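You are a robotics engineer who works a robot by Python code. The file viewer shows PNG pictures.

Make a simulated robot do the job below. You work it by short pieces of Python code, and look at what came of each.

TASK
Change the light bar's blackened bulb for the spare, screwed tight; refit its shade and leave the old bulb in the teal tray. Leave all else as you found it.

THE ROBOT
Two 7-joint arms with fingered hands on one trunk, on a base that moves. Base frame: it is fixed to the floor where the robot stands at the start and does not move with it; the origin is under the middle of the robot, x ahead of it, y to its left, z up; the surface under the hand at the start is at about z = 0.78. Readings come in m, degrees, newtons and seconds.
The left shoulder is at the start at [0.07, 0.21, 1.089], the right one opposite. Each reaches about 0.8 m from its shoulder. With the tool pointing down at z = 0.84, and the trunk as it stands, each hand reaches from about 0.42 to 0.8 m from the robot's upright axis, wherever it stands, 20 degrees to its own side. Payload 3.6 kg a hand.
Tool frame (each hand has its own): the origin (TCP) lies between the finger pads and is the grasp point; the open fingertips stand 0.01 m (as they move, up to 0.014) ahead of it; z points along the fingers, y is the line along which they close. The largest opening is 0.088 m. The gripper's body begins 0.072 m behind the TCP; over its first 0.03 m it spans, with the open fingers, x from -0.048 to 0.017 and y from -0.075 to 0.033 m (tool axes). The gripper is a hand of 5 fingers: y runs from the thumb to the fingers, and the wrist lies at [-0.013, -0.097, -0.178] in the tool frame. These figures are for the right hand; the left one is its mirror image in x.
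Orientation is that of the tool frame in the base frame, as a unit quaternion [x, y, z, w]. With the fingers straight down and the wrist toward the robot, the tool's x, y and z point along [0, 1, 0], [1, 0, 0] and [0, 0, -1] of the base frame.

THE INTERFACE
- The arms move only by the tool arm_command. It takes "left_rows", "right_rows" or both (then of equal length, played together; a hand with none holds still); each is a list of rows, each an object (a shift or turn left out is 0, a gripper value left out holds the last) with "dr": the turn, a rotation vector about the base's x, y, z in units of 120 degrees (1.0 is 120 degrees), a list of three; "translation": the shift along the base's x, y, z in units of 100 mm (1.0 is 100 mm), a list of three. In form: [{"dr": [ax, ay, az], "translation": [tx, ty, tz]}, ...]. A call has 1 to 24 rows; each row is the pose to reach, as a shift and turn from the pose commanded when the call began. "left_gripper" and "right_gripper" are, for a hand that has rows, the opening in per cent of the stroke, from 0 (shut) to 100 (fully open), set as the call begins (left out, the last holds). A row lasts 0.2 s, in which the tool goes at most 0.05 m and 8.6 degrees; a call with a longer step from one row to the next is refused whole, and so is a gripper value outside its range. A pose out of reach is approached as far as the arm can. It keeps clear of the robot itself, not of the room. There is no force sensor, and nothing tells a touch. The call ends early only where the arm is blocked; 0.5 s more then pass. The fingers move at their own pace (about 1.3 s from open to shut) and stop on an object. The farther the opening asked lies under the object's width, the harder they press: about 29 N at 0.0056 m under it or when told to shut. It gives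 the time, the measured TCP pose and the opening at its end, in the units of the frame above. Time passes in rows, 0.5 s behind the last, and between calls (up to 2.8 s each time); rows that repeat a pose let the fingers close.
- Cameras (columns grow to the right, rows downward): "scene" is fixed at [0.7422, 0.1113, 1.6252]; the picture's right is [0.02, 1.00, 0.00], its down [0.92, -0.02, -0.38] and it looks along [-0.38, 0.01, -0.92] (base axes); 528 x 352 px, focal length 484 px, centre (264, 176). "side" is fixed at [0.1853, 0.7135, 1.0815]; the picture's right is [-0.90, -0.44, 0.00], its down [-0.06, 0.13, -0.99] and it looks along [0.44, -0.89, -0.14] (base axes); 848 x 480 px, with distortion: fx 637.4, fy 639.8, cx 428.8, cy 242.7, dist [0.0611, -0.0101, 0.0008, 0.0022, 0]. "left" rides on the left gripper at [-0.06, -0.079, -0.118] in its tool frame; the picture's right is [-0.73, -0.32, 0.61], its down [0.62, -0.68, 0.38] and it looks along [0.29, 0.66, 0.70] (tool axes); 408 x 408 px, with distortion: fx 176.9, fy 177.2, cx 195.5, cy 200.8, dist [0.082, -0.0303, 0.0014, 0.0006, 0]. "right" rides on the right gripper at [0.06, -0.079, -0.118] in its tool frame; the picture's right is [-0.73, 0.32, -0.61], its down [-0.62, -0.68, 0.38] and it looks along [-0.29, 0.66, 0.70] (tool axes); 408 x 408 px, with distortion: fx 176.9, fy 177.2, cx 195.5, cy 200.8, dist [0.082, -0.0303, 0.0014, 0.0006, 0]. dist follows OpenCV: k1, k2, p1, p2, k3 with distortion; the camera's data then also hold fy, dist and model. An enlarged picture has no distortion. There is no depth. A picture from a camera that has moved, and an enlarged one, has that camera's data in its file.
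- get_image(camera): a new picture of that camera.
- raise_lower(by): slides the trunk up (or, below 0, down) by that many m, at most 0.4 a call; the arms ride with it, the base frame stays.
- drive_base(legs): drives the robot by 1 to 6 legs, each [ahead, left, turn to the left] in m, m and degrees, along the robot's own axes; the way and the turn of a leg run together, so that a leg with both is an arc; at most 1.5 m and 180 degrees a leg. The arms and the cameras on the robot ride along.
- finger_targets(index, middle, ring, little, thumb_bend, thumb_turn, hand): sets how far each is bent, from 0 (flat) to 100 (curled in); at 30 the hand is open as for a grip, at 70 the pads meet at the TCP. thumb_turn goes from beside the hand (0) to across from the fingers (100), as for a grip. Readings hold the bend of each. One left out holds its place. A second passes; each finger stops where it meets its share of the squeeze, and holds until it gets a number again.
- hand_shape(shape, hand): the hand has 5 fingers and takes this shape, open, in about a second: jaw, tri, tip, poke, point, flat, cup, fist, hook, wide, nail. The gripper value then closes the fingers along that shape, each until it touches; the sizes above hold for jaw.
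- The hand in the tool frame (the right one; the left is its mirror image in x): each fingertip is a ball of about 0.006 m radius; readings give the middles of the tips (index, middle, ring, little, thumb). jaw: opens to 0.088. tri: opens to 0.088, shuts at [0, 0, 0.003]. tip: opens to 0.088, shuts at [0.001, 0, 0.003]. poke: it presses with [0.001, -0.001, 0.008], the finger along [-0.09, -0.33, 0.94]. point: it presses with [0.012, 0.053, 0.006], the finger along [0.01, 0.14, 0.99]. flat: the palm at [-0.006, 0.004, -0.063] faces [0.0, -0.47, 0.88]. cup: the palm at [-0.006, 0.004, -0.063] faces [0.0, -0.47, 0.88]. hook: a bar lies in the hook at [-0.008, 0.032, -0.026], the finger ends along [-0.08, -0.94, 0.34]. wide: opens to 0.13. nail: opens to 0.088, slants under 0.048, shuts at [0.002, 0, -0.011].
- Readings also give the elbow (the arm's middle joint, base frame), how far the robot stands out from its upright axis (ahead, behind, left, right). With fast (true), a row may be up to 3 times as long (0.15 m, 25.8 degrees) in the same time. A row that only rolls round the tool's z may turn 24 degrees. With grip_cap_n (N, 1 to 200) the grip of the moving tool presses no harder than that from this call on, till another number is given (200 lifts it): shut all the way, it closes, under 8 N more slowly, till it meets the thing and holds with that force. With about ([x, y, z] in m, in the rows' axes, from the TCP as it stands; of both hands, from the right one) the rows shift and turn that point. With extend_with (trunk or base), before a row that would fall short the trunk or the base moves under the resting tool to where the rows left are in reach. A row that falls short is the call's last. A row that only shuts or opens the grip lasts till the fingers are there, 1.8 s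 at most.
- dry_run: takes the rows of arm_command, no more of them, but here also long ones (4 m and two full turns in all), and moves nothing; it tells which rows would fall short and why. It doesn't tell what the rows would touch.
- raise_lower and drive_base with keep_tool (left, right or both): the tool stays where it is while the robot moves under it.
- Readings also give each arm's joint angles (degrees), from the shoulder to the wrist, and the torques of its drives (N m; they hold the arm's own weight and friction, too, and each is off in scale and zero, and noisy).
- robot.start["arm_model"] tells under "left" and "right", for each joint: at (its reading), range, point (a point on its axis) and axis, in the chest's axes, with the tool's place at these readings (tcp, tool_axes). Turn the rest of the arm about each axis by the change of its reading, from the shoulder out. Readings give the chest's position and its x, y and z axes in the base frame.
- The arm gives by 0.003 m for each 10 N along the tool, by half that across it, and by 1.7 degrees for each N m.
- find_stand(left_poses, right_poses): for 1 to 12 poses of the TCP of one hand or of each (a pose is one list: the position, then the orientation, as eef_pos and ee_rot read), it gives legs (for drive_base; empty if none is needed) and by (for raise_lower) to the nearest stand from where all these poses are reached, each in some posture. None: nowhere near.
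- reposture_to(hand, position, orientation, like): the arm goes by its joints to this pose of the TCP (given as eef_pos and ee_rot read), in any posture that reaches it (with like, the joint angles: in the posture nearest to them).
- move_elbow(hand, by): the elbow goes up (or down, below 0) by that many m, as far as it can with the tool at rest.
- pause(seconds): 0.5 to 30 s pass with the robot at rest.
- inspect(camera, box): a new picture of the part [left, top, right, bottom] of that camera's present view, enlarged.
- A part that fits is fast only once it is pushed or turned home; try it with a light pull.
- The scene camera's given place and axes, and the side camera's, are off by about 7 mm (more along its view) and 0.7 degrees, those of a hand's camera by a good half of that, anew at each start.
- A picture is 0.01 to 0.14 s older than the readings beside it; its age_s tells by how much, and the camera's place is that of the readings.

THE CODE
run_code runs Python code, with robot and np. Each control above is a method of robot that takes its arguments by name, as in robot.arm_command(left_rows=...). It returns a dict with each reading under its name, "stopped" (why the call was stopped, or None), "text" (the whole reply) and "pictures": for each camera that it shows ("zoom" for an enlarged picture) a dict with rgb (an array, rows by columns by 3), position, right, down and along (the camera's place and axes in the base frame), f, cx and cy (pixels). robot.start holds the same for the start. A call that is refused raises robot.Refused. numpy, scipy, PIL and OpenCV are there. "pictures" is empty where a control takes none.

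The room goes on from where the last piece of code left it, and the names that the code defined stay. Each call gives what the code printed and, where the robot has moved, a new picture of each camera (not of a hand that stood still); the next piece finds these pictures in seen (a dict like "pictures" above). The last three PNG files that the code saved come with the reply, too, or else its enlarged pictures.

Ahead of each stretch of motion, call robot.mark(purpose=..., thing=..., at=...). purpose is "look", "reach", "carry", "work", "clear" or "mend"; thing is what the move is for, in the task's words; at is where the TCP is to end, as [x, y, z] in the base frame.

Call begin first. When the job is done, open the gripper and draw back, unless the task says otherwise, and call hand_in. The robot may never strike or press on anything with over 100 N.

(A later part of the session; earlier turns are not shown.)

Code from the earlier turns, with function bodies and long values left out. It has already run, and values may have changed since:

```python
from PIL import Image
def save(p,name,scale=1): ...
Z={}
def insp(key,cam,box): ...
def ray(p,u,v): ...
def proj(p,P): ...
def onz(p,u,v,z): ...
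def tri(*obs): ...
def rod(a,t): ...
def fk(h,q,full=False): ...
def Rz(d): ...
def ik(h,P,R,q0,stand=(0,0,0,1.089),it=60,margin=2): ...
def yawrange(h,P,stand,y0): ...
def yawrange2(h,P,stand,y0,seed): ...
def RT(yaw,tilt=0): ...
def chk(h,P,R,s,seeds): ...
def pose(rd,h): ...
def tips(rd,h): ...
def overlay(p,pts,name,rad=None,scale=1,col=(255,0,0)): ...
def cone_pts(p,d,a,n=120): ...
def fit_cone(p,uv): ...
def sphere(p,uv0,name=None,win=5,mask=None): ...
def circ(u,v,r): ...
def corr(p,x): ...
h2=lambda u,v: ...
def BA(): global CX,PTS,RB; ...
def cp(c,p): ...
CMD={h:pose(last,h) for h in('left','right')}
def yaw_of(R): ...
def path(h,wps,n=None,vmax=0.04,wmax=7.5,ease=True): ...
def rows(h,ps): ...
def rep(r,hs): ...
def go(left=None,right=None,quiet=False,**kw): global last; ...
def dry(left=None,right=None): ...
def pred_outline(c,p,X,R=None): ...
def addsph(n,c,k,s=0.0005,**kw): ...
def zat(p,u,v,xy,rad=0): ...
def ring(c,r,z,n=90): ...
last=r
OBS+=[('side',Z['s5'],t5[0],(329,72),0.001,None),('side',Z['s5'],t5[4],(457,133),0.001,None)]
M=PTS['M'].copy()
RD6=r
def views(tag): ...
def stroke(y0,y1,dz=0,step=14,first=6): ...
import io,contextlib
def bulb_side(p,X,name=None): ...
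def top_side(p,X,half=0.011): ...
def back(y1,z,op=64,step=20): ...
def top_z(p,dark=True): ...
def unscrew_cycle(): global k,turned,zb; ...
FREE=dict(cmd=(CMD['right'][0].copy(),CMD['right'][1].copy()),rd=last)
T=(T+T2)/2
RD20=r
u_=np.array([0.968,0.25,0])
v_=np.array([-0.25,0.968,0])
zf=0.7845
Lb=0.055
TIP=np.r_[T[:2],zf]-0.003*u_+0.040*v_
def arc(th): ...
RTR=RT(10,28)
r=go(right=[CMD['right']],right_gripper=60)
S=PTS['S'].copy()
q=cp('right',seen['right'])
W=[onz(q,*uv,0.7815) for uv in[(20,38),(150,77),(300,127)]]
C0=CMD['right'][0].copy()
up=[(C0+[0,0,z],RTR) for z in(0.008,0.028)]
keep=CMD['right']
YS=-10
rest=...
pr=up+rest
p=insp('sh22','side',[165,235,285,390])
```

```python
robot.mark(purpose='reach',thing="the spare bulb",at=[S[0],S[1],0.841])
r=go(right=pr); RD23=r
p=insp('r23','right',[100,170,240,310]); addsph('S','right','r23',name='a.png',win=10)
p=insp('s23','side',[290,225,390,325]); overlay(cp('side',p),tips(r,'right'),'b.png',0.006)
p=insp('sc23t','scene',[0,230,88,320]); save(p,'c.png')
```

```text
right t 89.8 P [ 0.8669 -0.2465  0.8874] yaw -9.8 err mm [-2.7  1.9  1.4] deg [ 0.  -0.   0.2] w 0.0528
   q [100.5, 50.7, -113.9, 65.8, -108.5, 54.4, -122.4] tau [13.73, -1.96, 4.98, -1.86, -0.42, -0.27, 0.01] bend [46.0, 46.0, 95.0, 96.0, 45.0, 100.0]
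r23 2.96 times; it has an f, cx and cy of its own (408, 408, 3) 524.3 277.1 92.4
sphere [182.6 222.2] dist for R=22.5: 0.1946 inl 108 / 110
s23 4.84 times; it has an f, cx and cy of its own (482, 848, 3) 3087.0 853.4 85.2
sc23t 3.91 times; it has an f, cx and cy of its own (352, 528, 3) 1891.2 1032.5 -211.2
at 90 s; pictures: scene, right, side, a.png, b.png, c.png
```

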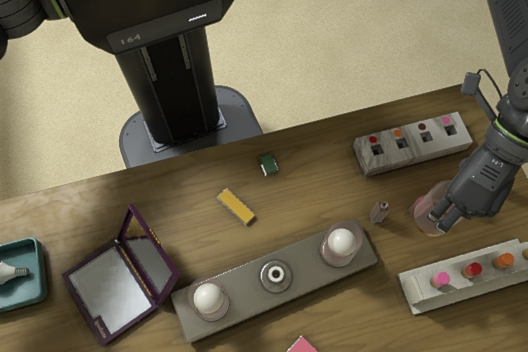

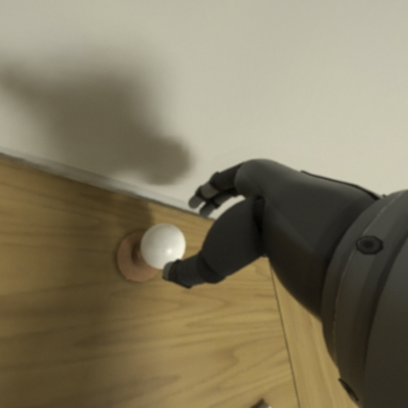

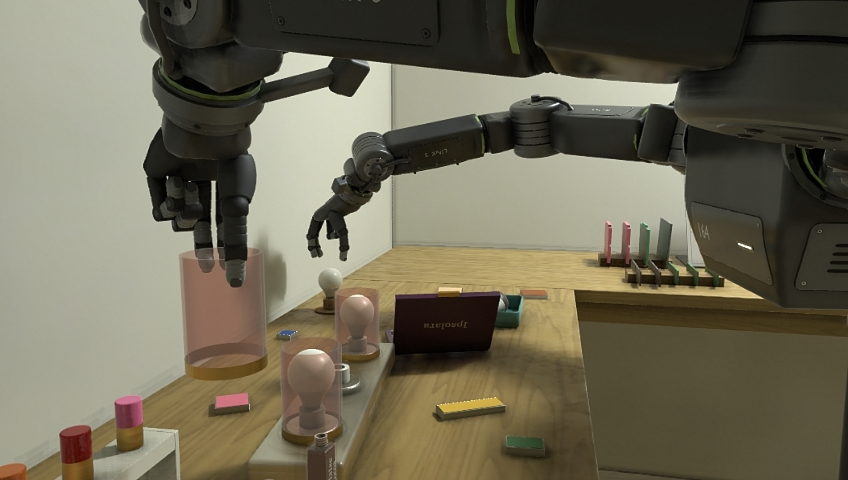

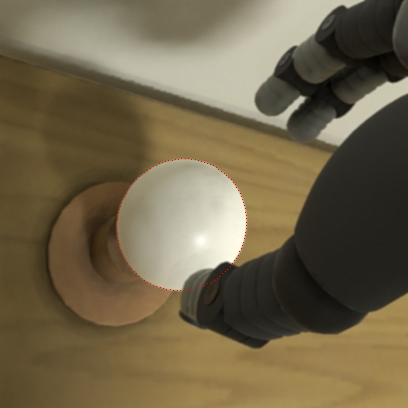

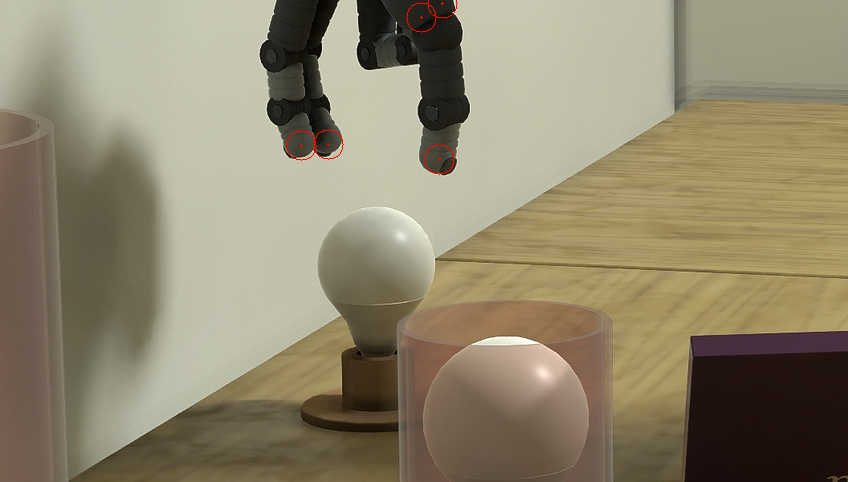

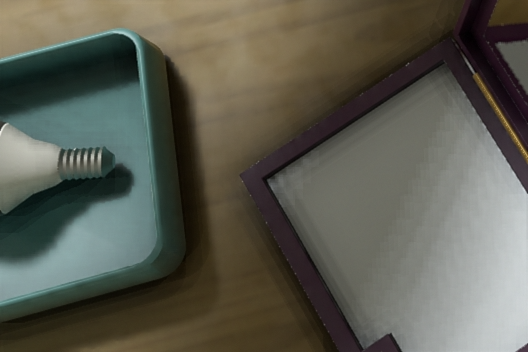

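```python
def in_tool(p,rd,uv,a):
    q=cp('right',p); o,d=ray(q,*uv); X=o+d*RB/np.sin(a); P,R=pose(rd,'right'); return R.T@(X-P),X
def held(key,rd,name=None):
    P,R=pose(rd,'right'); p=Z[key]
    q=cp('right',p); cu,cv=proj(q,P+R@[0,0,0.002])[0]; rad=RB/0.155*p['f']
    uv,a=sphere(p,pred_outline('right',p,P+R@[0,0,0.002]),name=name,win=9,mask=lambda u,v:(v<cv+0.55*rad and u<cu+0.3*rad) or (v<cv-0.3*rad and u<cu+0.85*rad))
    return in_tool(p,rd,uv,a)
print('old, first grip',held('r6',RD6),RD6['right_fingertips'])
print('old, free',held('r19',FREE['rd']),FREE['rd']['right_fingertips'])
print('old, carried',held('r20',RD20,'a.png'))
o=[o for o in OBS if o[1] is Z['r5']][0]; print('before grip of old',in_tool(Z['r5'],RD5,o[3],o[5]))
o=OBS[-1]; print('spare',in_tool(Z['r23'],RD23,o[3],o[5]))
BA()
```

```text
sphere [215.  183.4] dist for R=22.5: 0.1556 inl 48 / 57
old, first grip (array([ 0.0015, -0.0016,  0.0016]), array([0.5888, 0.1341, 0.8698])) [[0.0079, 0.023, 0.0023], [-0.0071, 0.0242, 0.0028], [-0.0212, -0.0054, -0.0515], [-0.0296, -0.0064, -0.0562], [0.0001, -0.0262, 0.0018]]
sphere [224.1 186.1] dist for R=22.5: 0.1411 inl 25 / 36
old, free (array([ 0.0027, -0.0091, -0.0093]), array([0.5837, 0.1242, 0.8926])) [[0.0083, 0.0243, 0.0044], [-0.0073, 0.0237, 0.0034], [-0.0209, -0.0047, -0.0535], [-0.0298, -0.0048, -0.0584], [-0.0006, -0.0261, 0.0026]]
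sphere [200.4 173.1] dist for R=22.5: 0.1545 inl 33 / 45
old, carried (array([ 0.0011, -0.0006, -0.0006]), array([ 0.5819, -0.3263,  0.8846]))
before grip of old (array([0.0027, 0.0003, 0.0462]), array([0.5895, 0.1331, 0.8687]))
spare (array([0.0012, 0.0013, 0.0463]), array([ 0.8684, -0.2456,  0.8411]))
cost 27.379407885473682 n 190 max 3.0974504712270865 R 0.022327394402095524
scene [-0.0017  0.001  -0.0124] [ 0.2562 -0.0358 -0.4189]
side [ 0.0014  0.001  -0.0016] [-0.1198 -0.2642 -0.2064]
left [0.0006 0.0067 0.0006] [-0.3896  0.1393  0.1515]
right [ 0.0028  0.0026 -0.    ] [ 0.3078 -0.2936 -0.4258]
M [0.5894 0.1326 0.8692] [0.0005 0.0005 0.0005]
L [0.5458 0.2395 0.8694] [0.0005 0.0005 0.0006]
R [0.6328 0.0256 0.8694] [0.0007 0.0007 0.0006]
S [ 0.8688 -0.2474  0.839 ] [0.0008 0.0008 0.0009]
dp [0.2914 0.4683 0.8143] [0.0014 0.0015 0.0032]
do [0.3183 0.3712 0.8143] [0.0012 0.001  0.0031]
bc [0.3381 0.5112 0.8156] [0.0012 0.0019 0.0033]
bt [0.4769 0.3188 0.8547] [0.0007 0.0007 0.0009]
at 90 s; pictures: a.png
```

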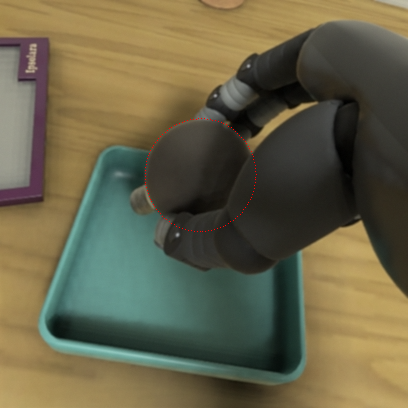

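```python
G=CMD['right'][0]+np.array([0.0016,-0.0005,-0.0460])
r=go(right=path('right',[(G,RT(YS))],n=4),right_gripper=66)
assert not r['stopped']
r=go(right=[CMD['right']],right_gripper=0,grip_cap_n=9); print(r['right_fingertips']); RD24=r
insp('r24','right',[130,185,240,295]); insp('s24','side',[290,250,380,320])
ok=0.032<r['right_width']<0.042
if ok:
    robot.mark(purpose='carry',thing="the spare bulb to the socket",at=[M[0],M[1],0.88])
    r=go(right=[(G+[0,0,z],RT(YS)) for z in(0.003,0.009,0.018,0.028,0.036)]); print(r['right_fingertips']); RD25=r
    insp('r25','right',[130,185,240,295]); insp('s25','side',[290,250,380,320])
    Image.fromarray(np.hstack([Z['s24']['rgb'][:,150:650],Z['s25']['rgb'][:,150:650]])).resize((1500,723)).save('a.png')
    Image.fromarray(np.hstack([Z['r24']['rgb'],Z['r25']['rgb']])).resize((1428,714)).save('b.png')
```

```text
right t 91.0 P [ 0.8684 -0.2497  0.8412] yaw -9.8 err mm [-2.8 -0.8  1.2] deg [-0.  -0.   0.2] w 0.0577
   q [95.2, 49.9, -114.5, 63.8, -110.5, 49.4, -120.0] tau [13.9, -1.12, 5.04, -1.93, -0.41, -0.25, 0.0] bend [44.0, 44.0, 95.0, 96.0, 44.0, 99.0]
right t 92.5 P [ 0.8685 -0.2497  0.8412] yaw -9.8 err mm [-2.7 -0.8  1.2] deg [-0.  -0.   0.2] w 0.0366
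   q [95.2, 49.9, -114.5, 63.8, -110.6, 49.4, -120.0] tau [14.29, -0.66, 5.22, -2.03, -0.37, -0.2, 0.0] bend [53.0, 54.0, 97.0, 98.0, 51.0, 100.0]
[[0.0072, 0.0242, 0.0033], [-0.0066, 0.0233, 0.0042], [-0.021, -0.0056, -0.0487], [-0.0298, -0.0066, -0.0531], [-0.0003, -0.0271, 0.0032]]
r24 3.74 times; it has an f, cx and cy of its own (408, 408, 3) 662.0 242.4 61.3
s24 6.92 times; it has an f, cx and cy of its own (482, 848, 3) 4409.5 1071.8 -50.2
right t 94.2 P [ 0.8697 -0.2488  0.877 ] yaw -9.8 err mm [-1.5  0.1  1. ] deg [0.  0.  0.2] w 0.0362
   q [101.5, 50.0, -117.3, 64.9, -106.8, 52.3, -122.3] tau [14.74, -2.1, 5.12, -2.37, -0.33, -0.21, -0.04] bend [54.0, 55.0, 100.0, 100.0, 53.0, 100.0]
[[0.0079, 0.023, 0.0035], [-0.0075, 0.0216, 0.0033], [-0.0212, -0.0039, -0.0556], [-0.0311, -0.0045, -0.0588], [-0.0001, -0.0269, 0.0029]]
r25 3.74 times; it has an f, cx and cy of its own (408, 408, 3) 662.0 242.4 61.3
s25 6.92 times; it has an f, cx and cy of its own (482, 848, 3) 4409.5 1071.8 -50.2
at 94 s; pictures: scene, right, side, a.png, b.png
```

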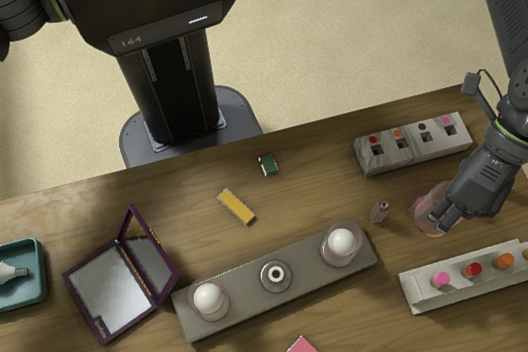

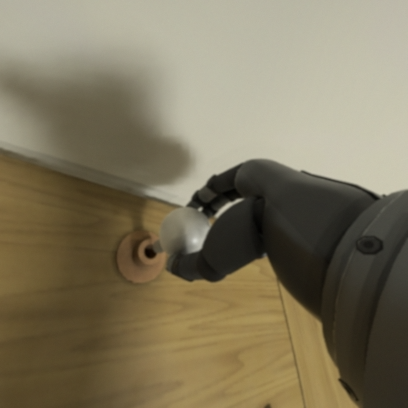

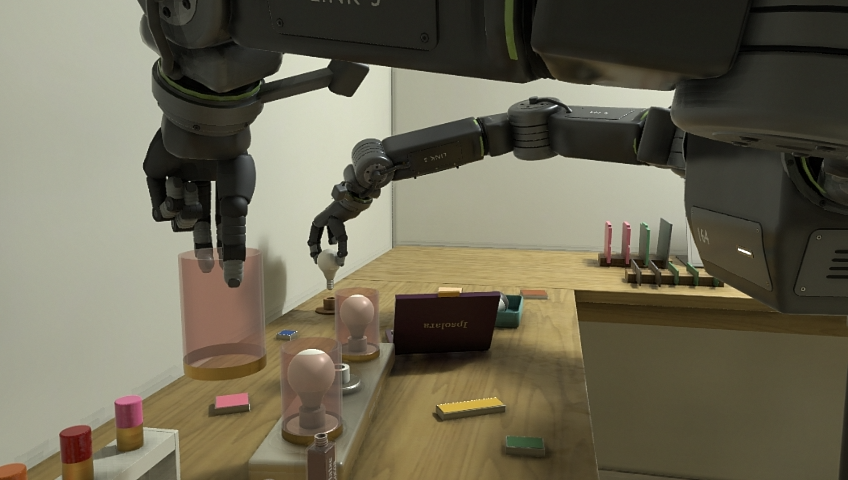

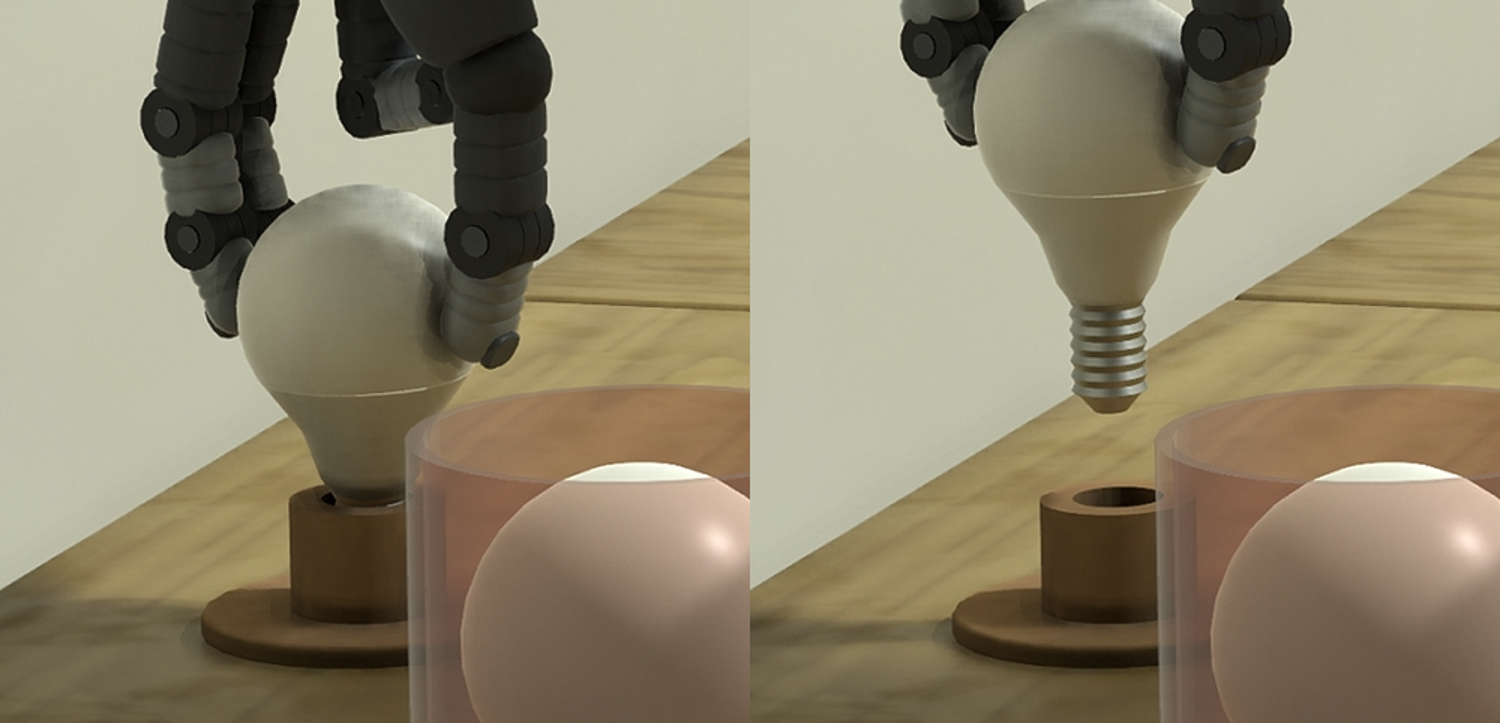

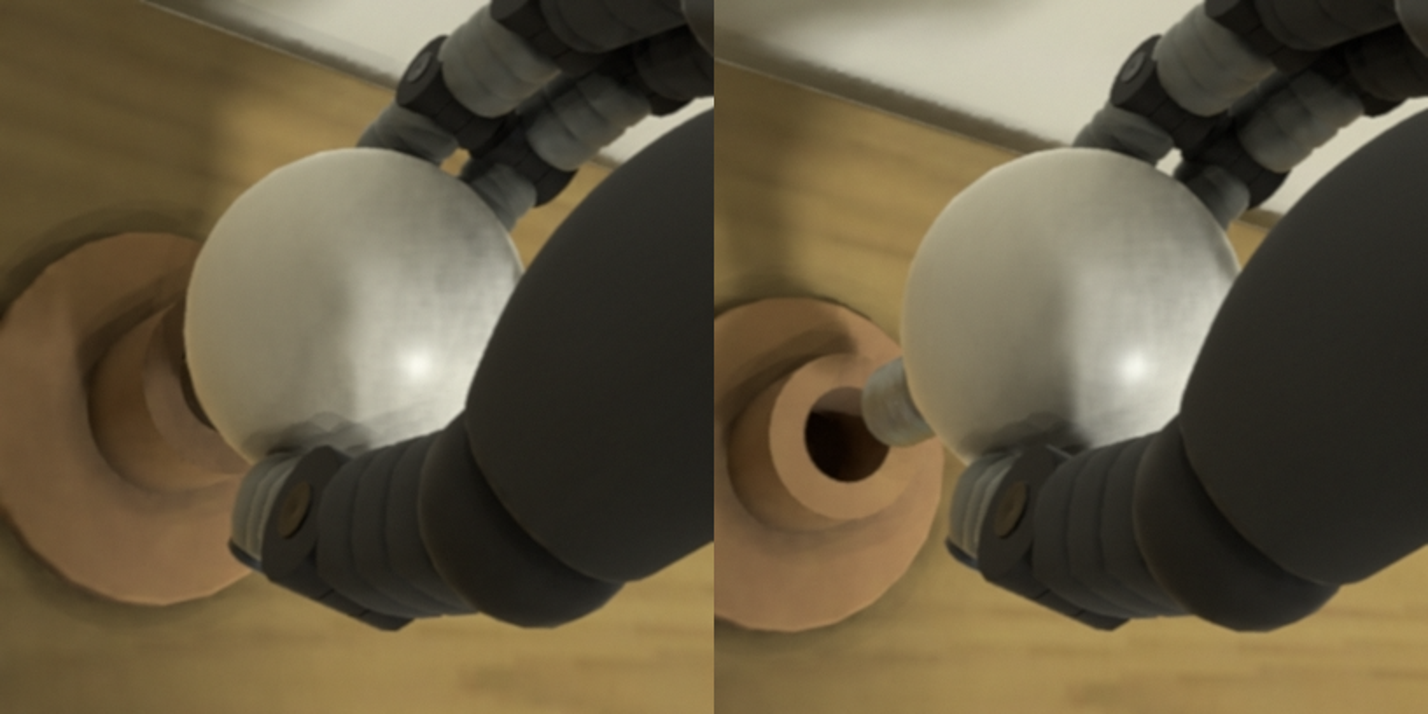

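```python
C0=CMD['right'][0].copy(); A=np.array([0.5914,0.1329])
pr=path('right',[(C0+[-0.04,0.04,0.055],RT(-3)),([0.735,-0.07,0.975],RT(25)),([0.615,0.105,0.972],RT(62)),(np.r_[A,0.935],RT(75)),(np.r_[A,0.899],RT(77))],vmax=0.042)
for P,R in pr: print(P.round(3),round(yaw_of(R)),'to R shade %.3f tip z %.3f'%(np.hypot(*(P[:2]-PTS['R'][:2])),P[2]-0.057))
d=dry(right=pr)
if 'every row is in reach' in d['text']:
    r=go(right=pr); RD26=r; print(r['right_fingertips']); views('26')
```

```text
[ 0.861 -0.24   0.892] -8 to R shade 0.351 tip z 0.835
[ 0.842 -0.22   0.921] -5 to R shade 0.323 tip z 0.864
[ 0.821 -0.196  0.939] 0 to R shade 0.291 tip z 0.882
[ 0.8   -0.167  0.953] 6 to R shade 0.255 tip z 0.896
[ 0.778 -0.135  0.964] 13 to R shade 0.216 tip z 0.907
[ 0.756 -0.101  0.972] 19 to R shade 0.176 tip z 0.915
[ 0.734 -0.068  0.975] 25 to R shade 0.138 tip z 0.918
[ 0.711 -0.034  0.975] 32 to R shade 0.098 tip z 0.918
[0.686 0.003 0.975] 39 to R shade 0.058 tip z 0.918
[0.662 0.039 0.974] 46 to R shade 0.032 tip z 0.917
[0.64  0.071 0.973] 53 to R shade 0.046 tip z 0.916
[0.62  0.098 0.972] 60 to R shade 0.073 tip z 0.915
[0.604 0.119 0.965] 67 to R shade 0.097 tip z 0.908
[0.592 0.132 0.94 ] 74 to R shade 0.114 tip z 0.883
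[0.591 0.133 0.915] 76 to R shade 0.115 tip z 0.858
[0.591 0.133 0.899] 77 to R shade 0.115 tip z 0.842
every row is in reach
right fingertips at the last pose, as now bent (base frame): [[0.586, 0.157, 0.896], [0.601, 0.152, 0.896], [0.608, 0.124, 0.954], [0.618, 0.121, 0.958], [0.583, 0.106, 0.896]]
right t 99.0 P [0.5923 0.1307 0.8996] yaw 76.9 err mm [ 0.9 -2.2  0.6] deg [ 0.2 -0.  -0.1] w 0.0359
   q [98.4, 26.5, -103.2, 93.5, -92.7, 43.8, -164.4] tau [15.19, 0.42, 6.31, -1.13, -0.17, -0.39, 0.0] bend [54.0, 56.0, 100.0, 100.0, 53.0, 100.0]
[[0.0079, 0.023, 0.0035], [-0.0075, 0.0216, 0.0033], [-0.0212, -0.0039, -0.0556], [-0.0311, -0.0045, -0.0588], [-0.0001, -0.0269, 0.0029]]
s26 4.42 times; it has an f, cx and cy of its own (482, 848, 3) 2816.1 815.5 -207.6
l26 6.18 times; it has an f, cx and cy of its own (408, 408, 3) 1093.6 -242.1 770.9
r26 3.74 times; it has an f, cx and cy of its own (408, 408, 3) 662.0 242.4 61.3
at 99 s; pictures: scene, right, side, v.png
```

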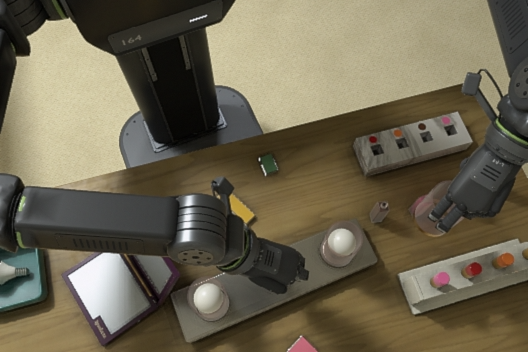

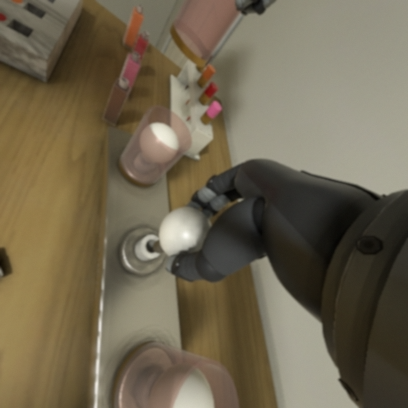

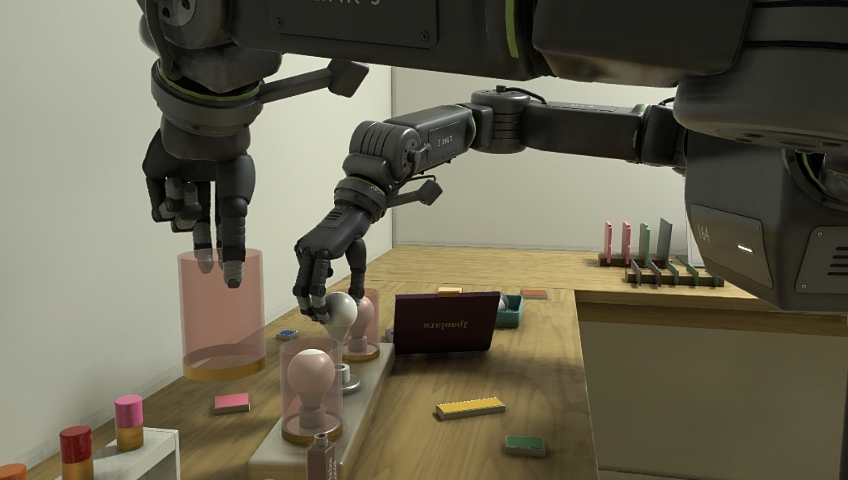

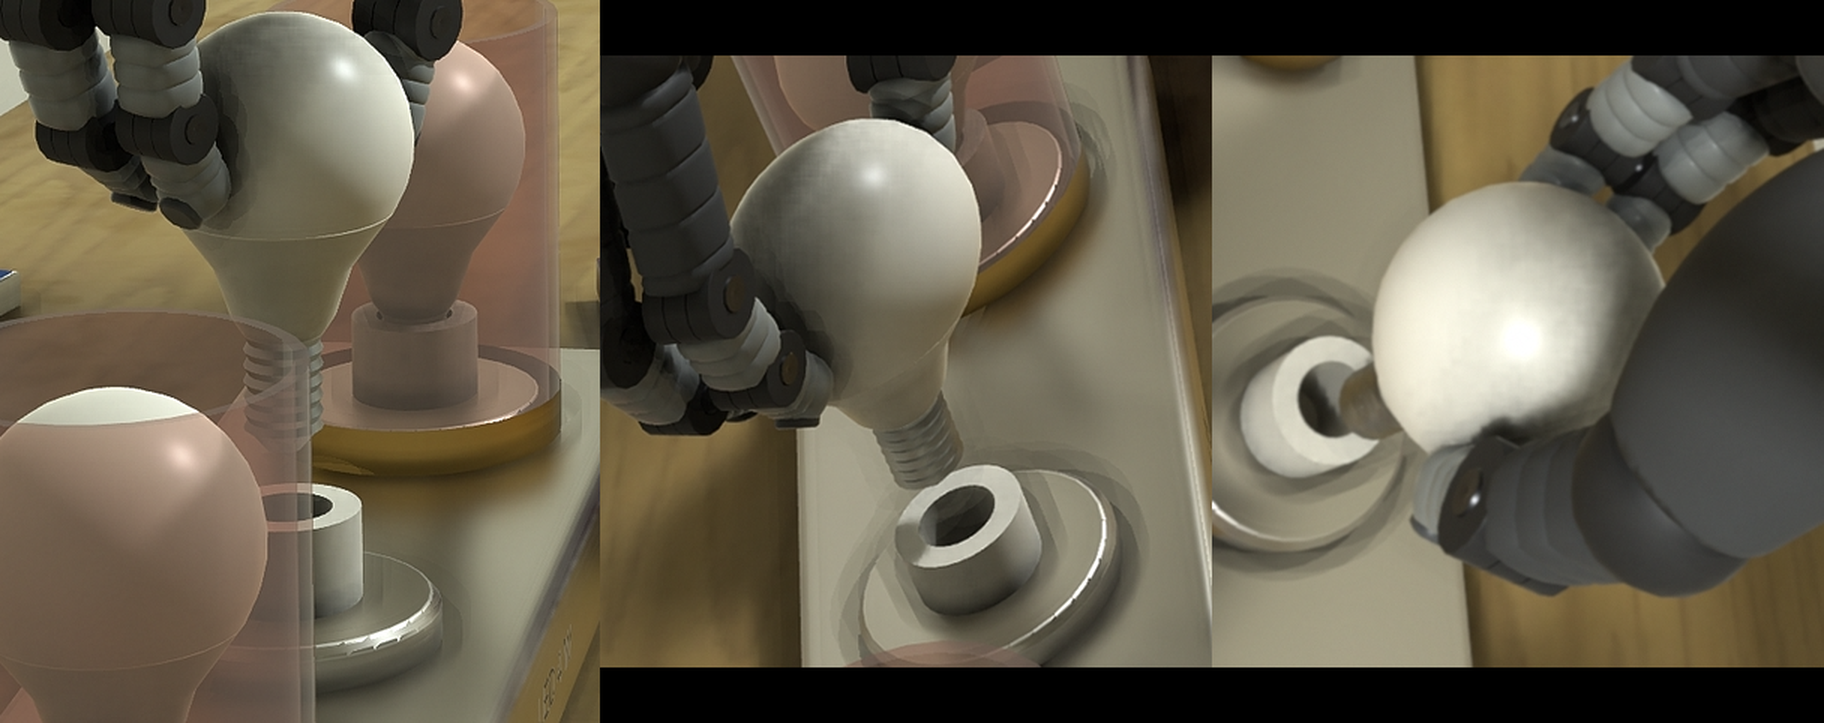

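```python
p=insp('r26z','right',[118,212,186,280]); save(p,'a.png',2.5)
p=insp('s26z','side',[310,325,375,385]); save(p,'b.png',1.5)
p=insp('l26z','left',[240,80,308,148]); save(p,'c.png',2.5)
```

```text
r26z 6.09 times; it has an f, cx and cy of its own (408, 408, 3) 1077.1 465.1 -66.4
s26z 8.11 times; it has an f, cx and cy of its own (482, 848, 3) 5167.3 1122.2 -663.2
l26z 6.19 times; it has an f, cx and cy of its own (408, 408, 3) 1095.1 -267.1 724.7
at 99 s; pictures: a.png, b.png, c.png
```

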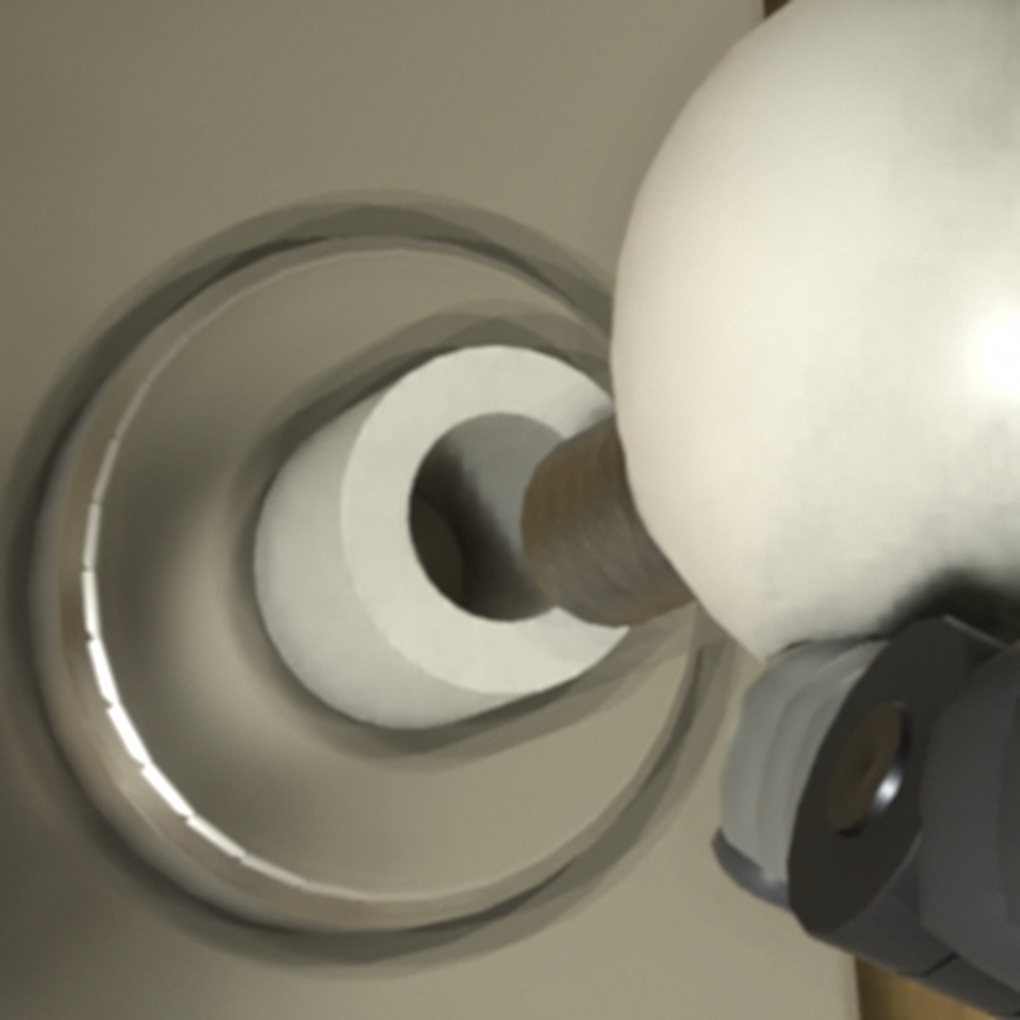

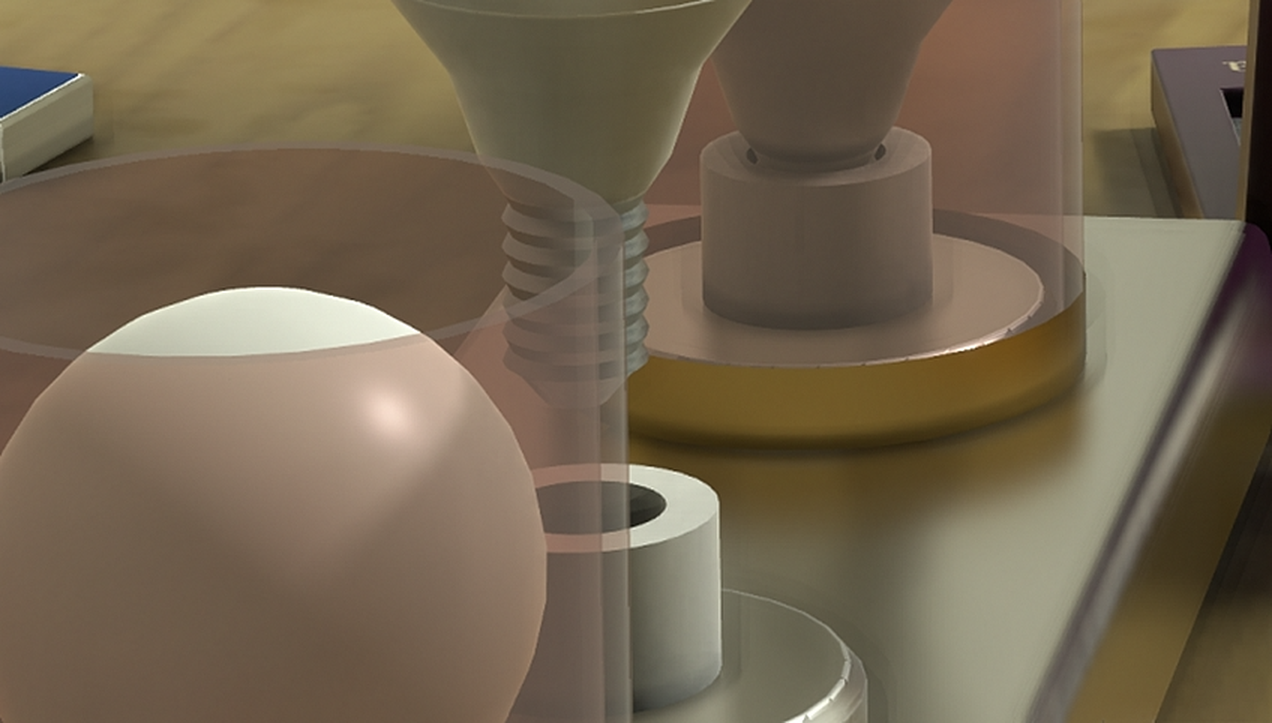

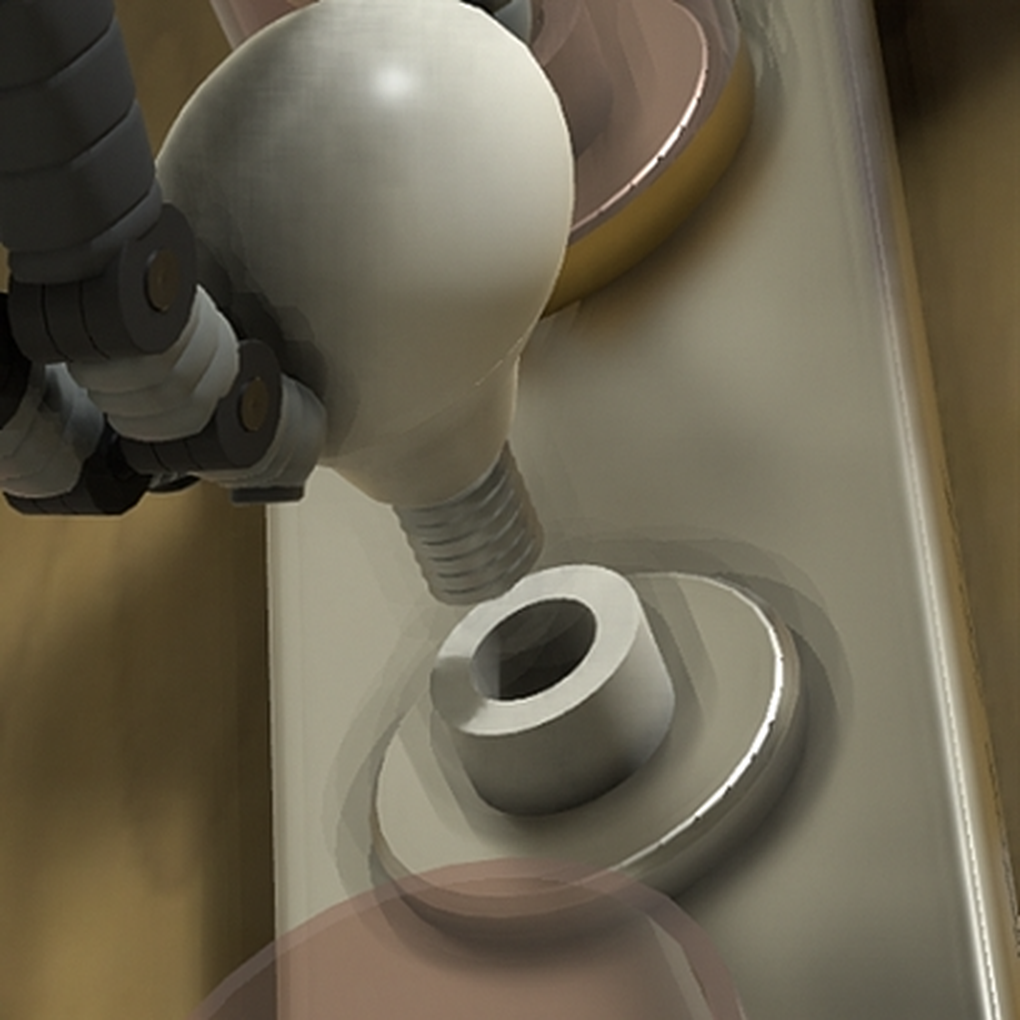

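```python
sc_=lambda u,v,s:((u+0.5)/s-0.5,(v+0.5)/s-0.5)
def anchored(c,p,X,uv):
    """camera shifted so that X projects on uv"""
    q=cp(c,p); o,d=ray(q,*uv); v=X-o; q=dict(q); q['position']=o+(v-d*(v@d)); return q
def ring_centre(q,uvs,z):
    P=np.array([onz(q,u,v,z)[:2] for u,v in uvs]); A=np.c_[2*P,np.ones(len(P))]; s=np.linalg.lstsq(A,(P**2).sum(1),rcond=None)[0]
    return s[:2],np.sqrt(s[2]+s[:2]@s[:2])
ZS=0.8353
print('hole scene',onz(cp('scene',Z['sc20']),246,184.5,ZS))
H=np.r_[PTS['M'][:2],ZS]
def anch_ring(c,p,uvs):
    q=dict(cp(c,p)); cc,rad=ring_centre(q,uvs,ZS); print(c,'hole',cc,rad); q['position']=q['position']+np.r_[H[:2]-cc,0]; return q
qr=anch_ring('right',Z['r26z'],[sc_(*uv,2.5) for uv in[(408,515),(500,412),(503,621),(435,445),(435,590),(555,432),(553,607)]])
ql=anch_ring('left',Z['l26z'],[sc_(*uv,2.5) for uv in[(471,672),(597,625),(568,598),(505,700),(510,618),(565,675)]])
qs=anchored('side',Z['s26z'],H,sc_(586,507,1.5))
print('side hole raw',onz(cp('side',Z['s26z']),*sc_(586,507,1.5),ZS))
capS=sc_(576.5,358,1.5)
zc=zat(qs,*capS,H); print('cap ring z',zc)
cr,rr_=ring_centre(qr,[sc_(*uv,2.5) for uv in[(520,525),(540,465),(545,592),(610,625),(565,441),(575,615)]],zc); print('cap by right',cr-H[:2],rr_)
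cl,rl_=ring_centre(ql,[sc_(*uv,2.5) for uv in[(430,592),(455,605),(495,597),(528,572),(543,540)]],zc); print('cap by left',cl-H[:2],rl_)
X,e=tri((qs,*capS),(qr,*proj(qr,np.r_[cr,zc])[0])); print('cap',X-H,e)
# globe
P,R=pose(RD26,'right')
uvr,ar=sphere(Z['r26'],pred_outline('right',Z['r26'],P+R@[0,0,0.003]),win=9,name='a.png',mask=lambda u,v:(v<235 and u<230) or (v<150 and u<295))
uvs,as_=sphere(Z['s26'],pred_outline('side',Z['s26'],P+R@[0,0,0.003]),win=9,name='b.png',mask=lambda u,v:(u>385 and v<140))
def same(q,p): 
    w=dict(q); w.update({k:p[k] for k in('f','cx','cy')}); return w
Xg,e=tri((same(qs,Z['s26']),*uvs),(same(qr,Z['r26']),*uvr)); print('globe',Xg-H,e,'TCP',P-H)
ax=(Xg-X)/np.linalg.norm(Xg-X); print('lean deg',np.degrees(ax[:2]))
```

```text
hole scene [0.5896 0.1327 0.8353]
right hole [0.5897 0.1323] 0.00740223838951371
left hole [0.5893 0.1343] 0.007333413641016435
side hole raw [0.5881 0.1336 0.8353]
cap ring z 0.8498833113472667
cap by right [ 0.0018 -0.0033] 0.00648425734734828
cap by left [ 0.002  -0.0015] 0.006738588126122106
cap [ 0.0025 -0.0027  0.0133] [0.0001, 0.0001]
sphere [207.5 183.1] dist for R=22.5: 0.1533 inl 54 / 61
sphere [413.5  94.6] dist for R=22.5: 0.7502 inl 39 / 44
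globe [ 0.0015 -0.0027  0.0639] [0.0, 0.0] TCP [ 0.0029 -0.0019  0.0643]
lean deg [-1.2143  0.0357]
at 99 s; pictures: a.png, b.png
```

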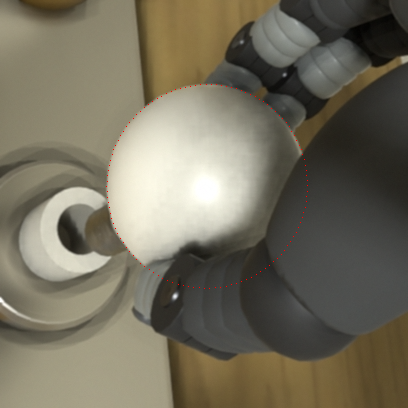

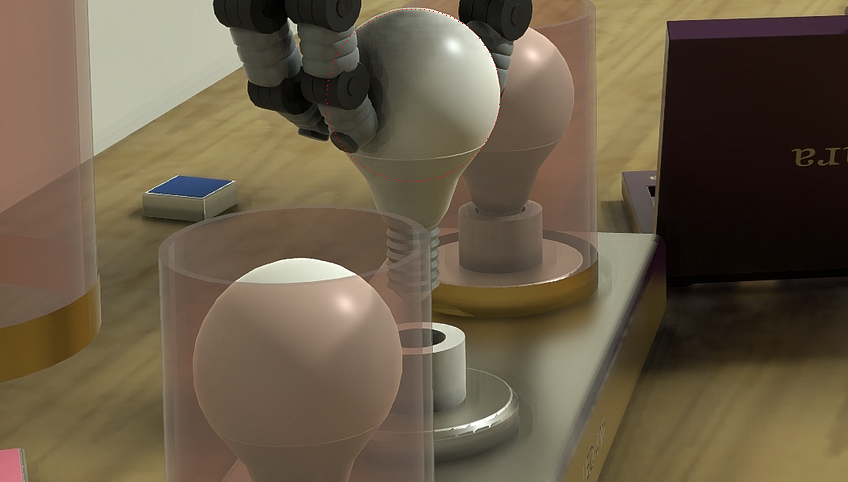

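```python
A=CMD['right'][0][:2]+np.array([-0.0022,0.0026])
r=go(right=[(np.r_[A,z],RT(77)) for z in(0.8955,0.891,0.8875)]); RD27=r
p=insp('r27z','right',[118,212,186,280]); p=insp('s27z','side',[310,325,375,385]); p=insp('l27z','left',[240,80,308,148])
Image.fromarray(np.hstack([Z['s27z']['rgb'][37:445,200:608],Z['l27z']['rgb'],Z['r27z']['rgb']])).resize((1836,612),Image.LANCZOS).save('v.png')
```

```text
right t 99.9 P [0.5879 0.1356 0.8888] yaw 76.9 err mm [-1.3  0.1  1.3] deg [ 0.2 -0.  -0.1] w 0.0359
   q [97.5, 25.8, -103.9, 93.7, -94.6, 42.8, -162.7] tau [14.36, 0.16, 6.2, -1.26, -0.19, -0.47, 0.0] bend [54.0, 56.0, 100.0, 100.0, 53.0, 100.0]
r27z 6.09 times; it has an f, cx and cy of its own (408, 408, 3) 1077.1 465.1 -66.4
s27z 8.11 times; it has an f, cx and cy of its own (482, 848, 3) 5167.3 1122.2 -663.2
l27z 6.19 times; it has an f, cx and cy of its own (408, 408, 3) 1095.1 -267.1 724.7
at 100 s; pictures: scene, right, side, v.png
```

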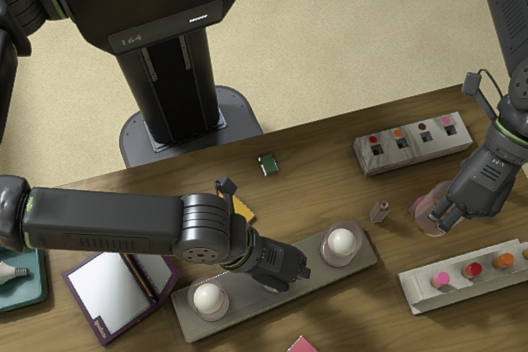

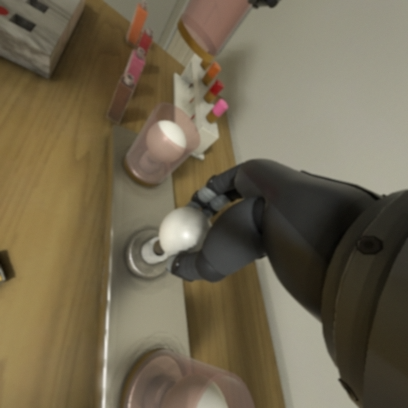

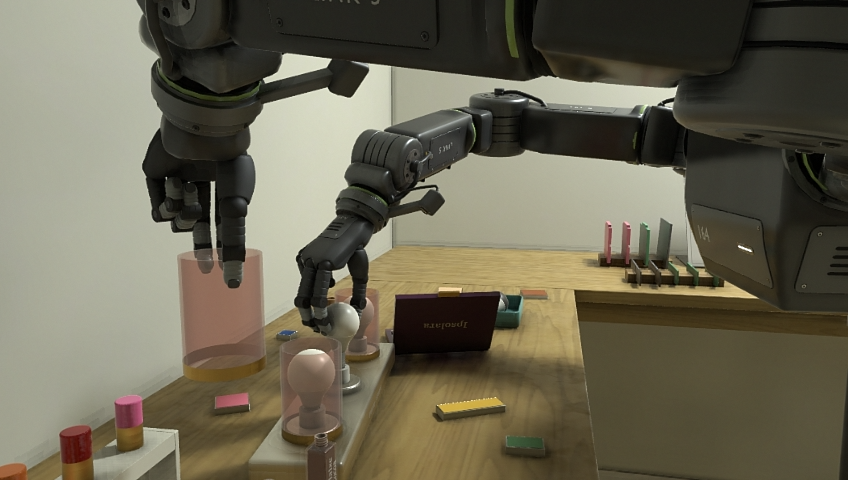

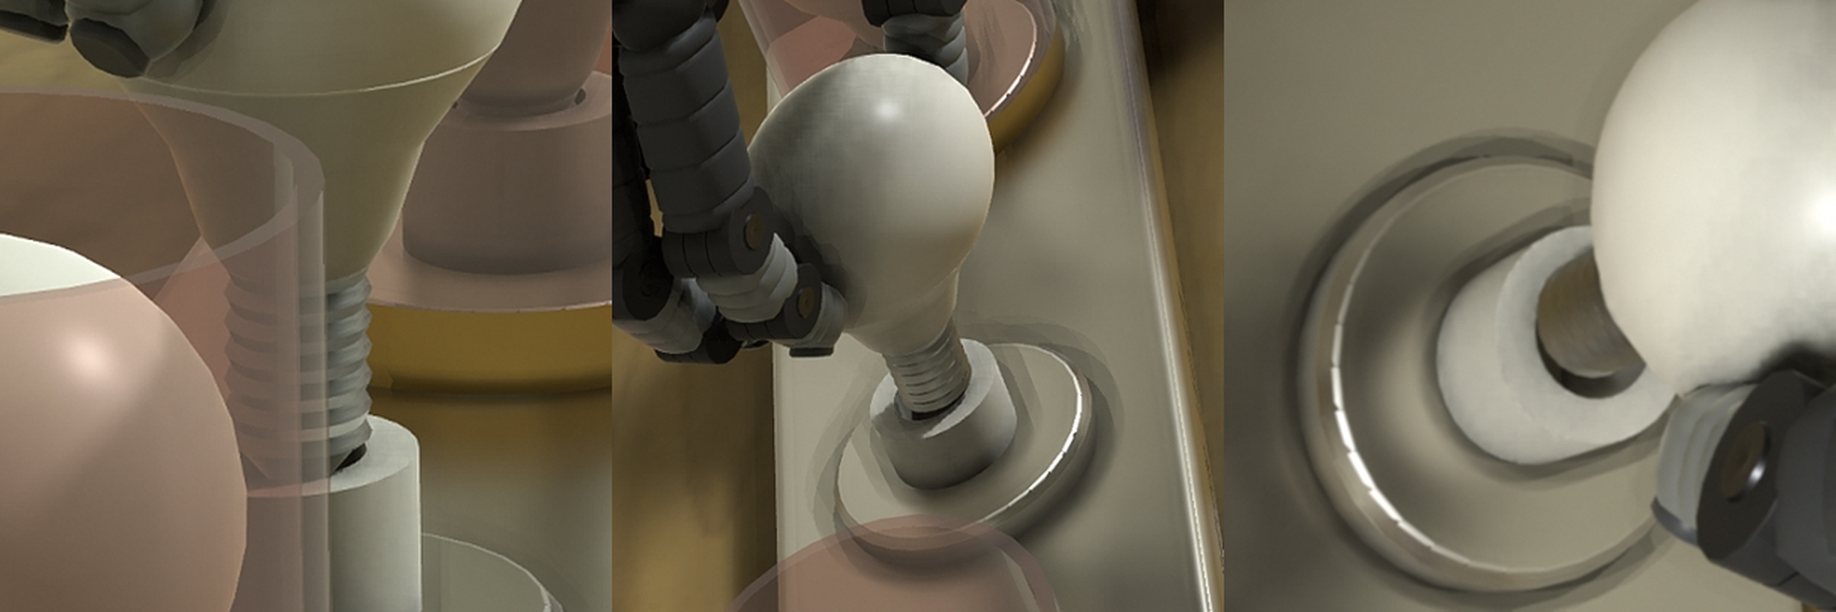

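```python
A=A+np.array([0.0013,-0.0002])
robot.mark(purpose='work',thing="screw in the spare bulb",at=[M[0],M[1],0.871])
r=go(right=[(np.r_[A,z],RT(77)) for z in(0.8865,0.884,0.881,0.8785,0.8765)]); RD28=r; print(r['right_fingertips'])
views('28')
def globe_z(key,z0):
    p=Z[key]; X=np.r_[M[:2],z0]; cu,cv=proj(cp('side',p),X)[0]
    with contextlib.redirect_stdout(io.StringIO()):
        uv,a=sphere(p,pred_outline('side',p,X),win=8,mask=lambda u,v:(u>cu-25 and v<cv-20) or (u>cu+50 and v<cv+35))
    q=cp('side',p); o,d=ray(q,*uv); h=np.hypot(d[0],d[1]); L=np.hypot(*(M[:2]-o[:2])); Y=o+d/h*L
    return round(Y[2],5),round(np.cross(np.r_[(M-o)[:2]/L,0],Y-M)[2],5),round(np.linalg.norm(Y-o)*np.sin(a),5)
print(globe_z('s28',0.878),globe_z('s18',0.8775),globe_z('s19',0.882))
```

```text
right t 101.3 P [0.5898 0.1348 0.8772] yaw 76.9 err mm [-0.7 -0.5  0.7] deg [ 0.3 -0.2 -0.1] w 0.0355
   q [96.3, 25.7, -104.3, 93.2, -95.7, 41.8, -162.7] tau [11.96, -1.6, 4.92, -0.05, 0.33, -0.19, -0.03] bend [55.0, 55.0, 100.0, 100.0, 53.0, 100.0]
[[0.0077, 0.0231, 0.0036], [-0.0075, 0.0216, 0.0033], [-0.0212, -0.0039, -0.0556], [-0.0311, -0.0045, -0.0588], [-0.0004, -0.0268, 0.0022]]
s28 4.42 times; it has an f, cx and cy of its own (482, 848, 3) 2816.1 815.5 -207.6
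l28 6.18 times; it has an f, cx and cy of its own (408, 408, 3) 1093.6 -242.1 770.9
r28 3.74 times; it has an f, cx and cy of its own (408, 408, 3) 662.0 242.4 61.3
(np.float64(0.87755), np.float64(2e-05), np.float64(0.02273)) (np.float64(0.87726), np.float64(-0.00034), np.float64(0.02243)) (np.float64(0.88247), np.float64(-0.00276), np.float64(0.02133))
at 101 s; pictures: scene, right, side, v.png
```

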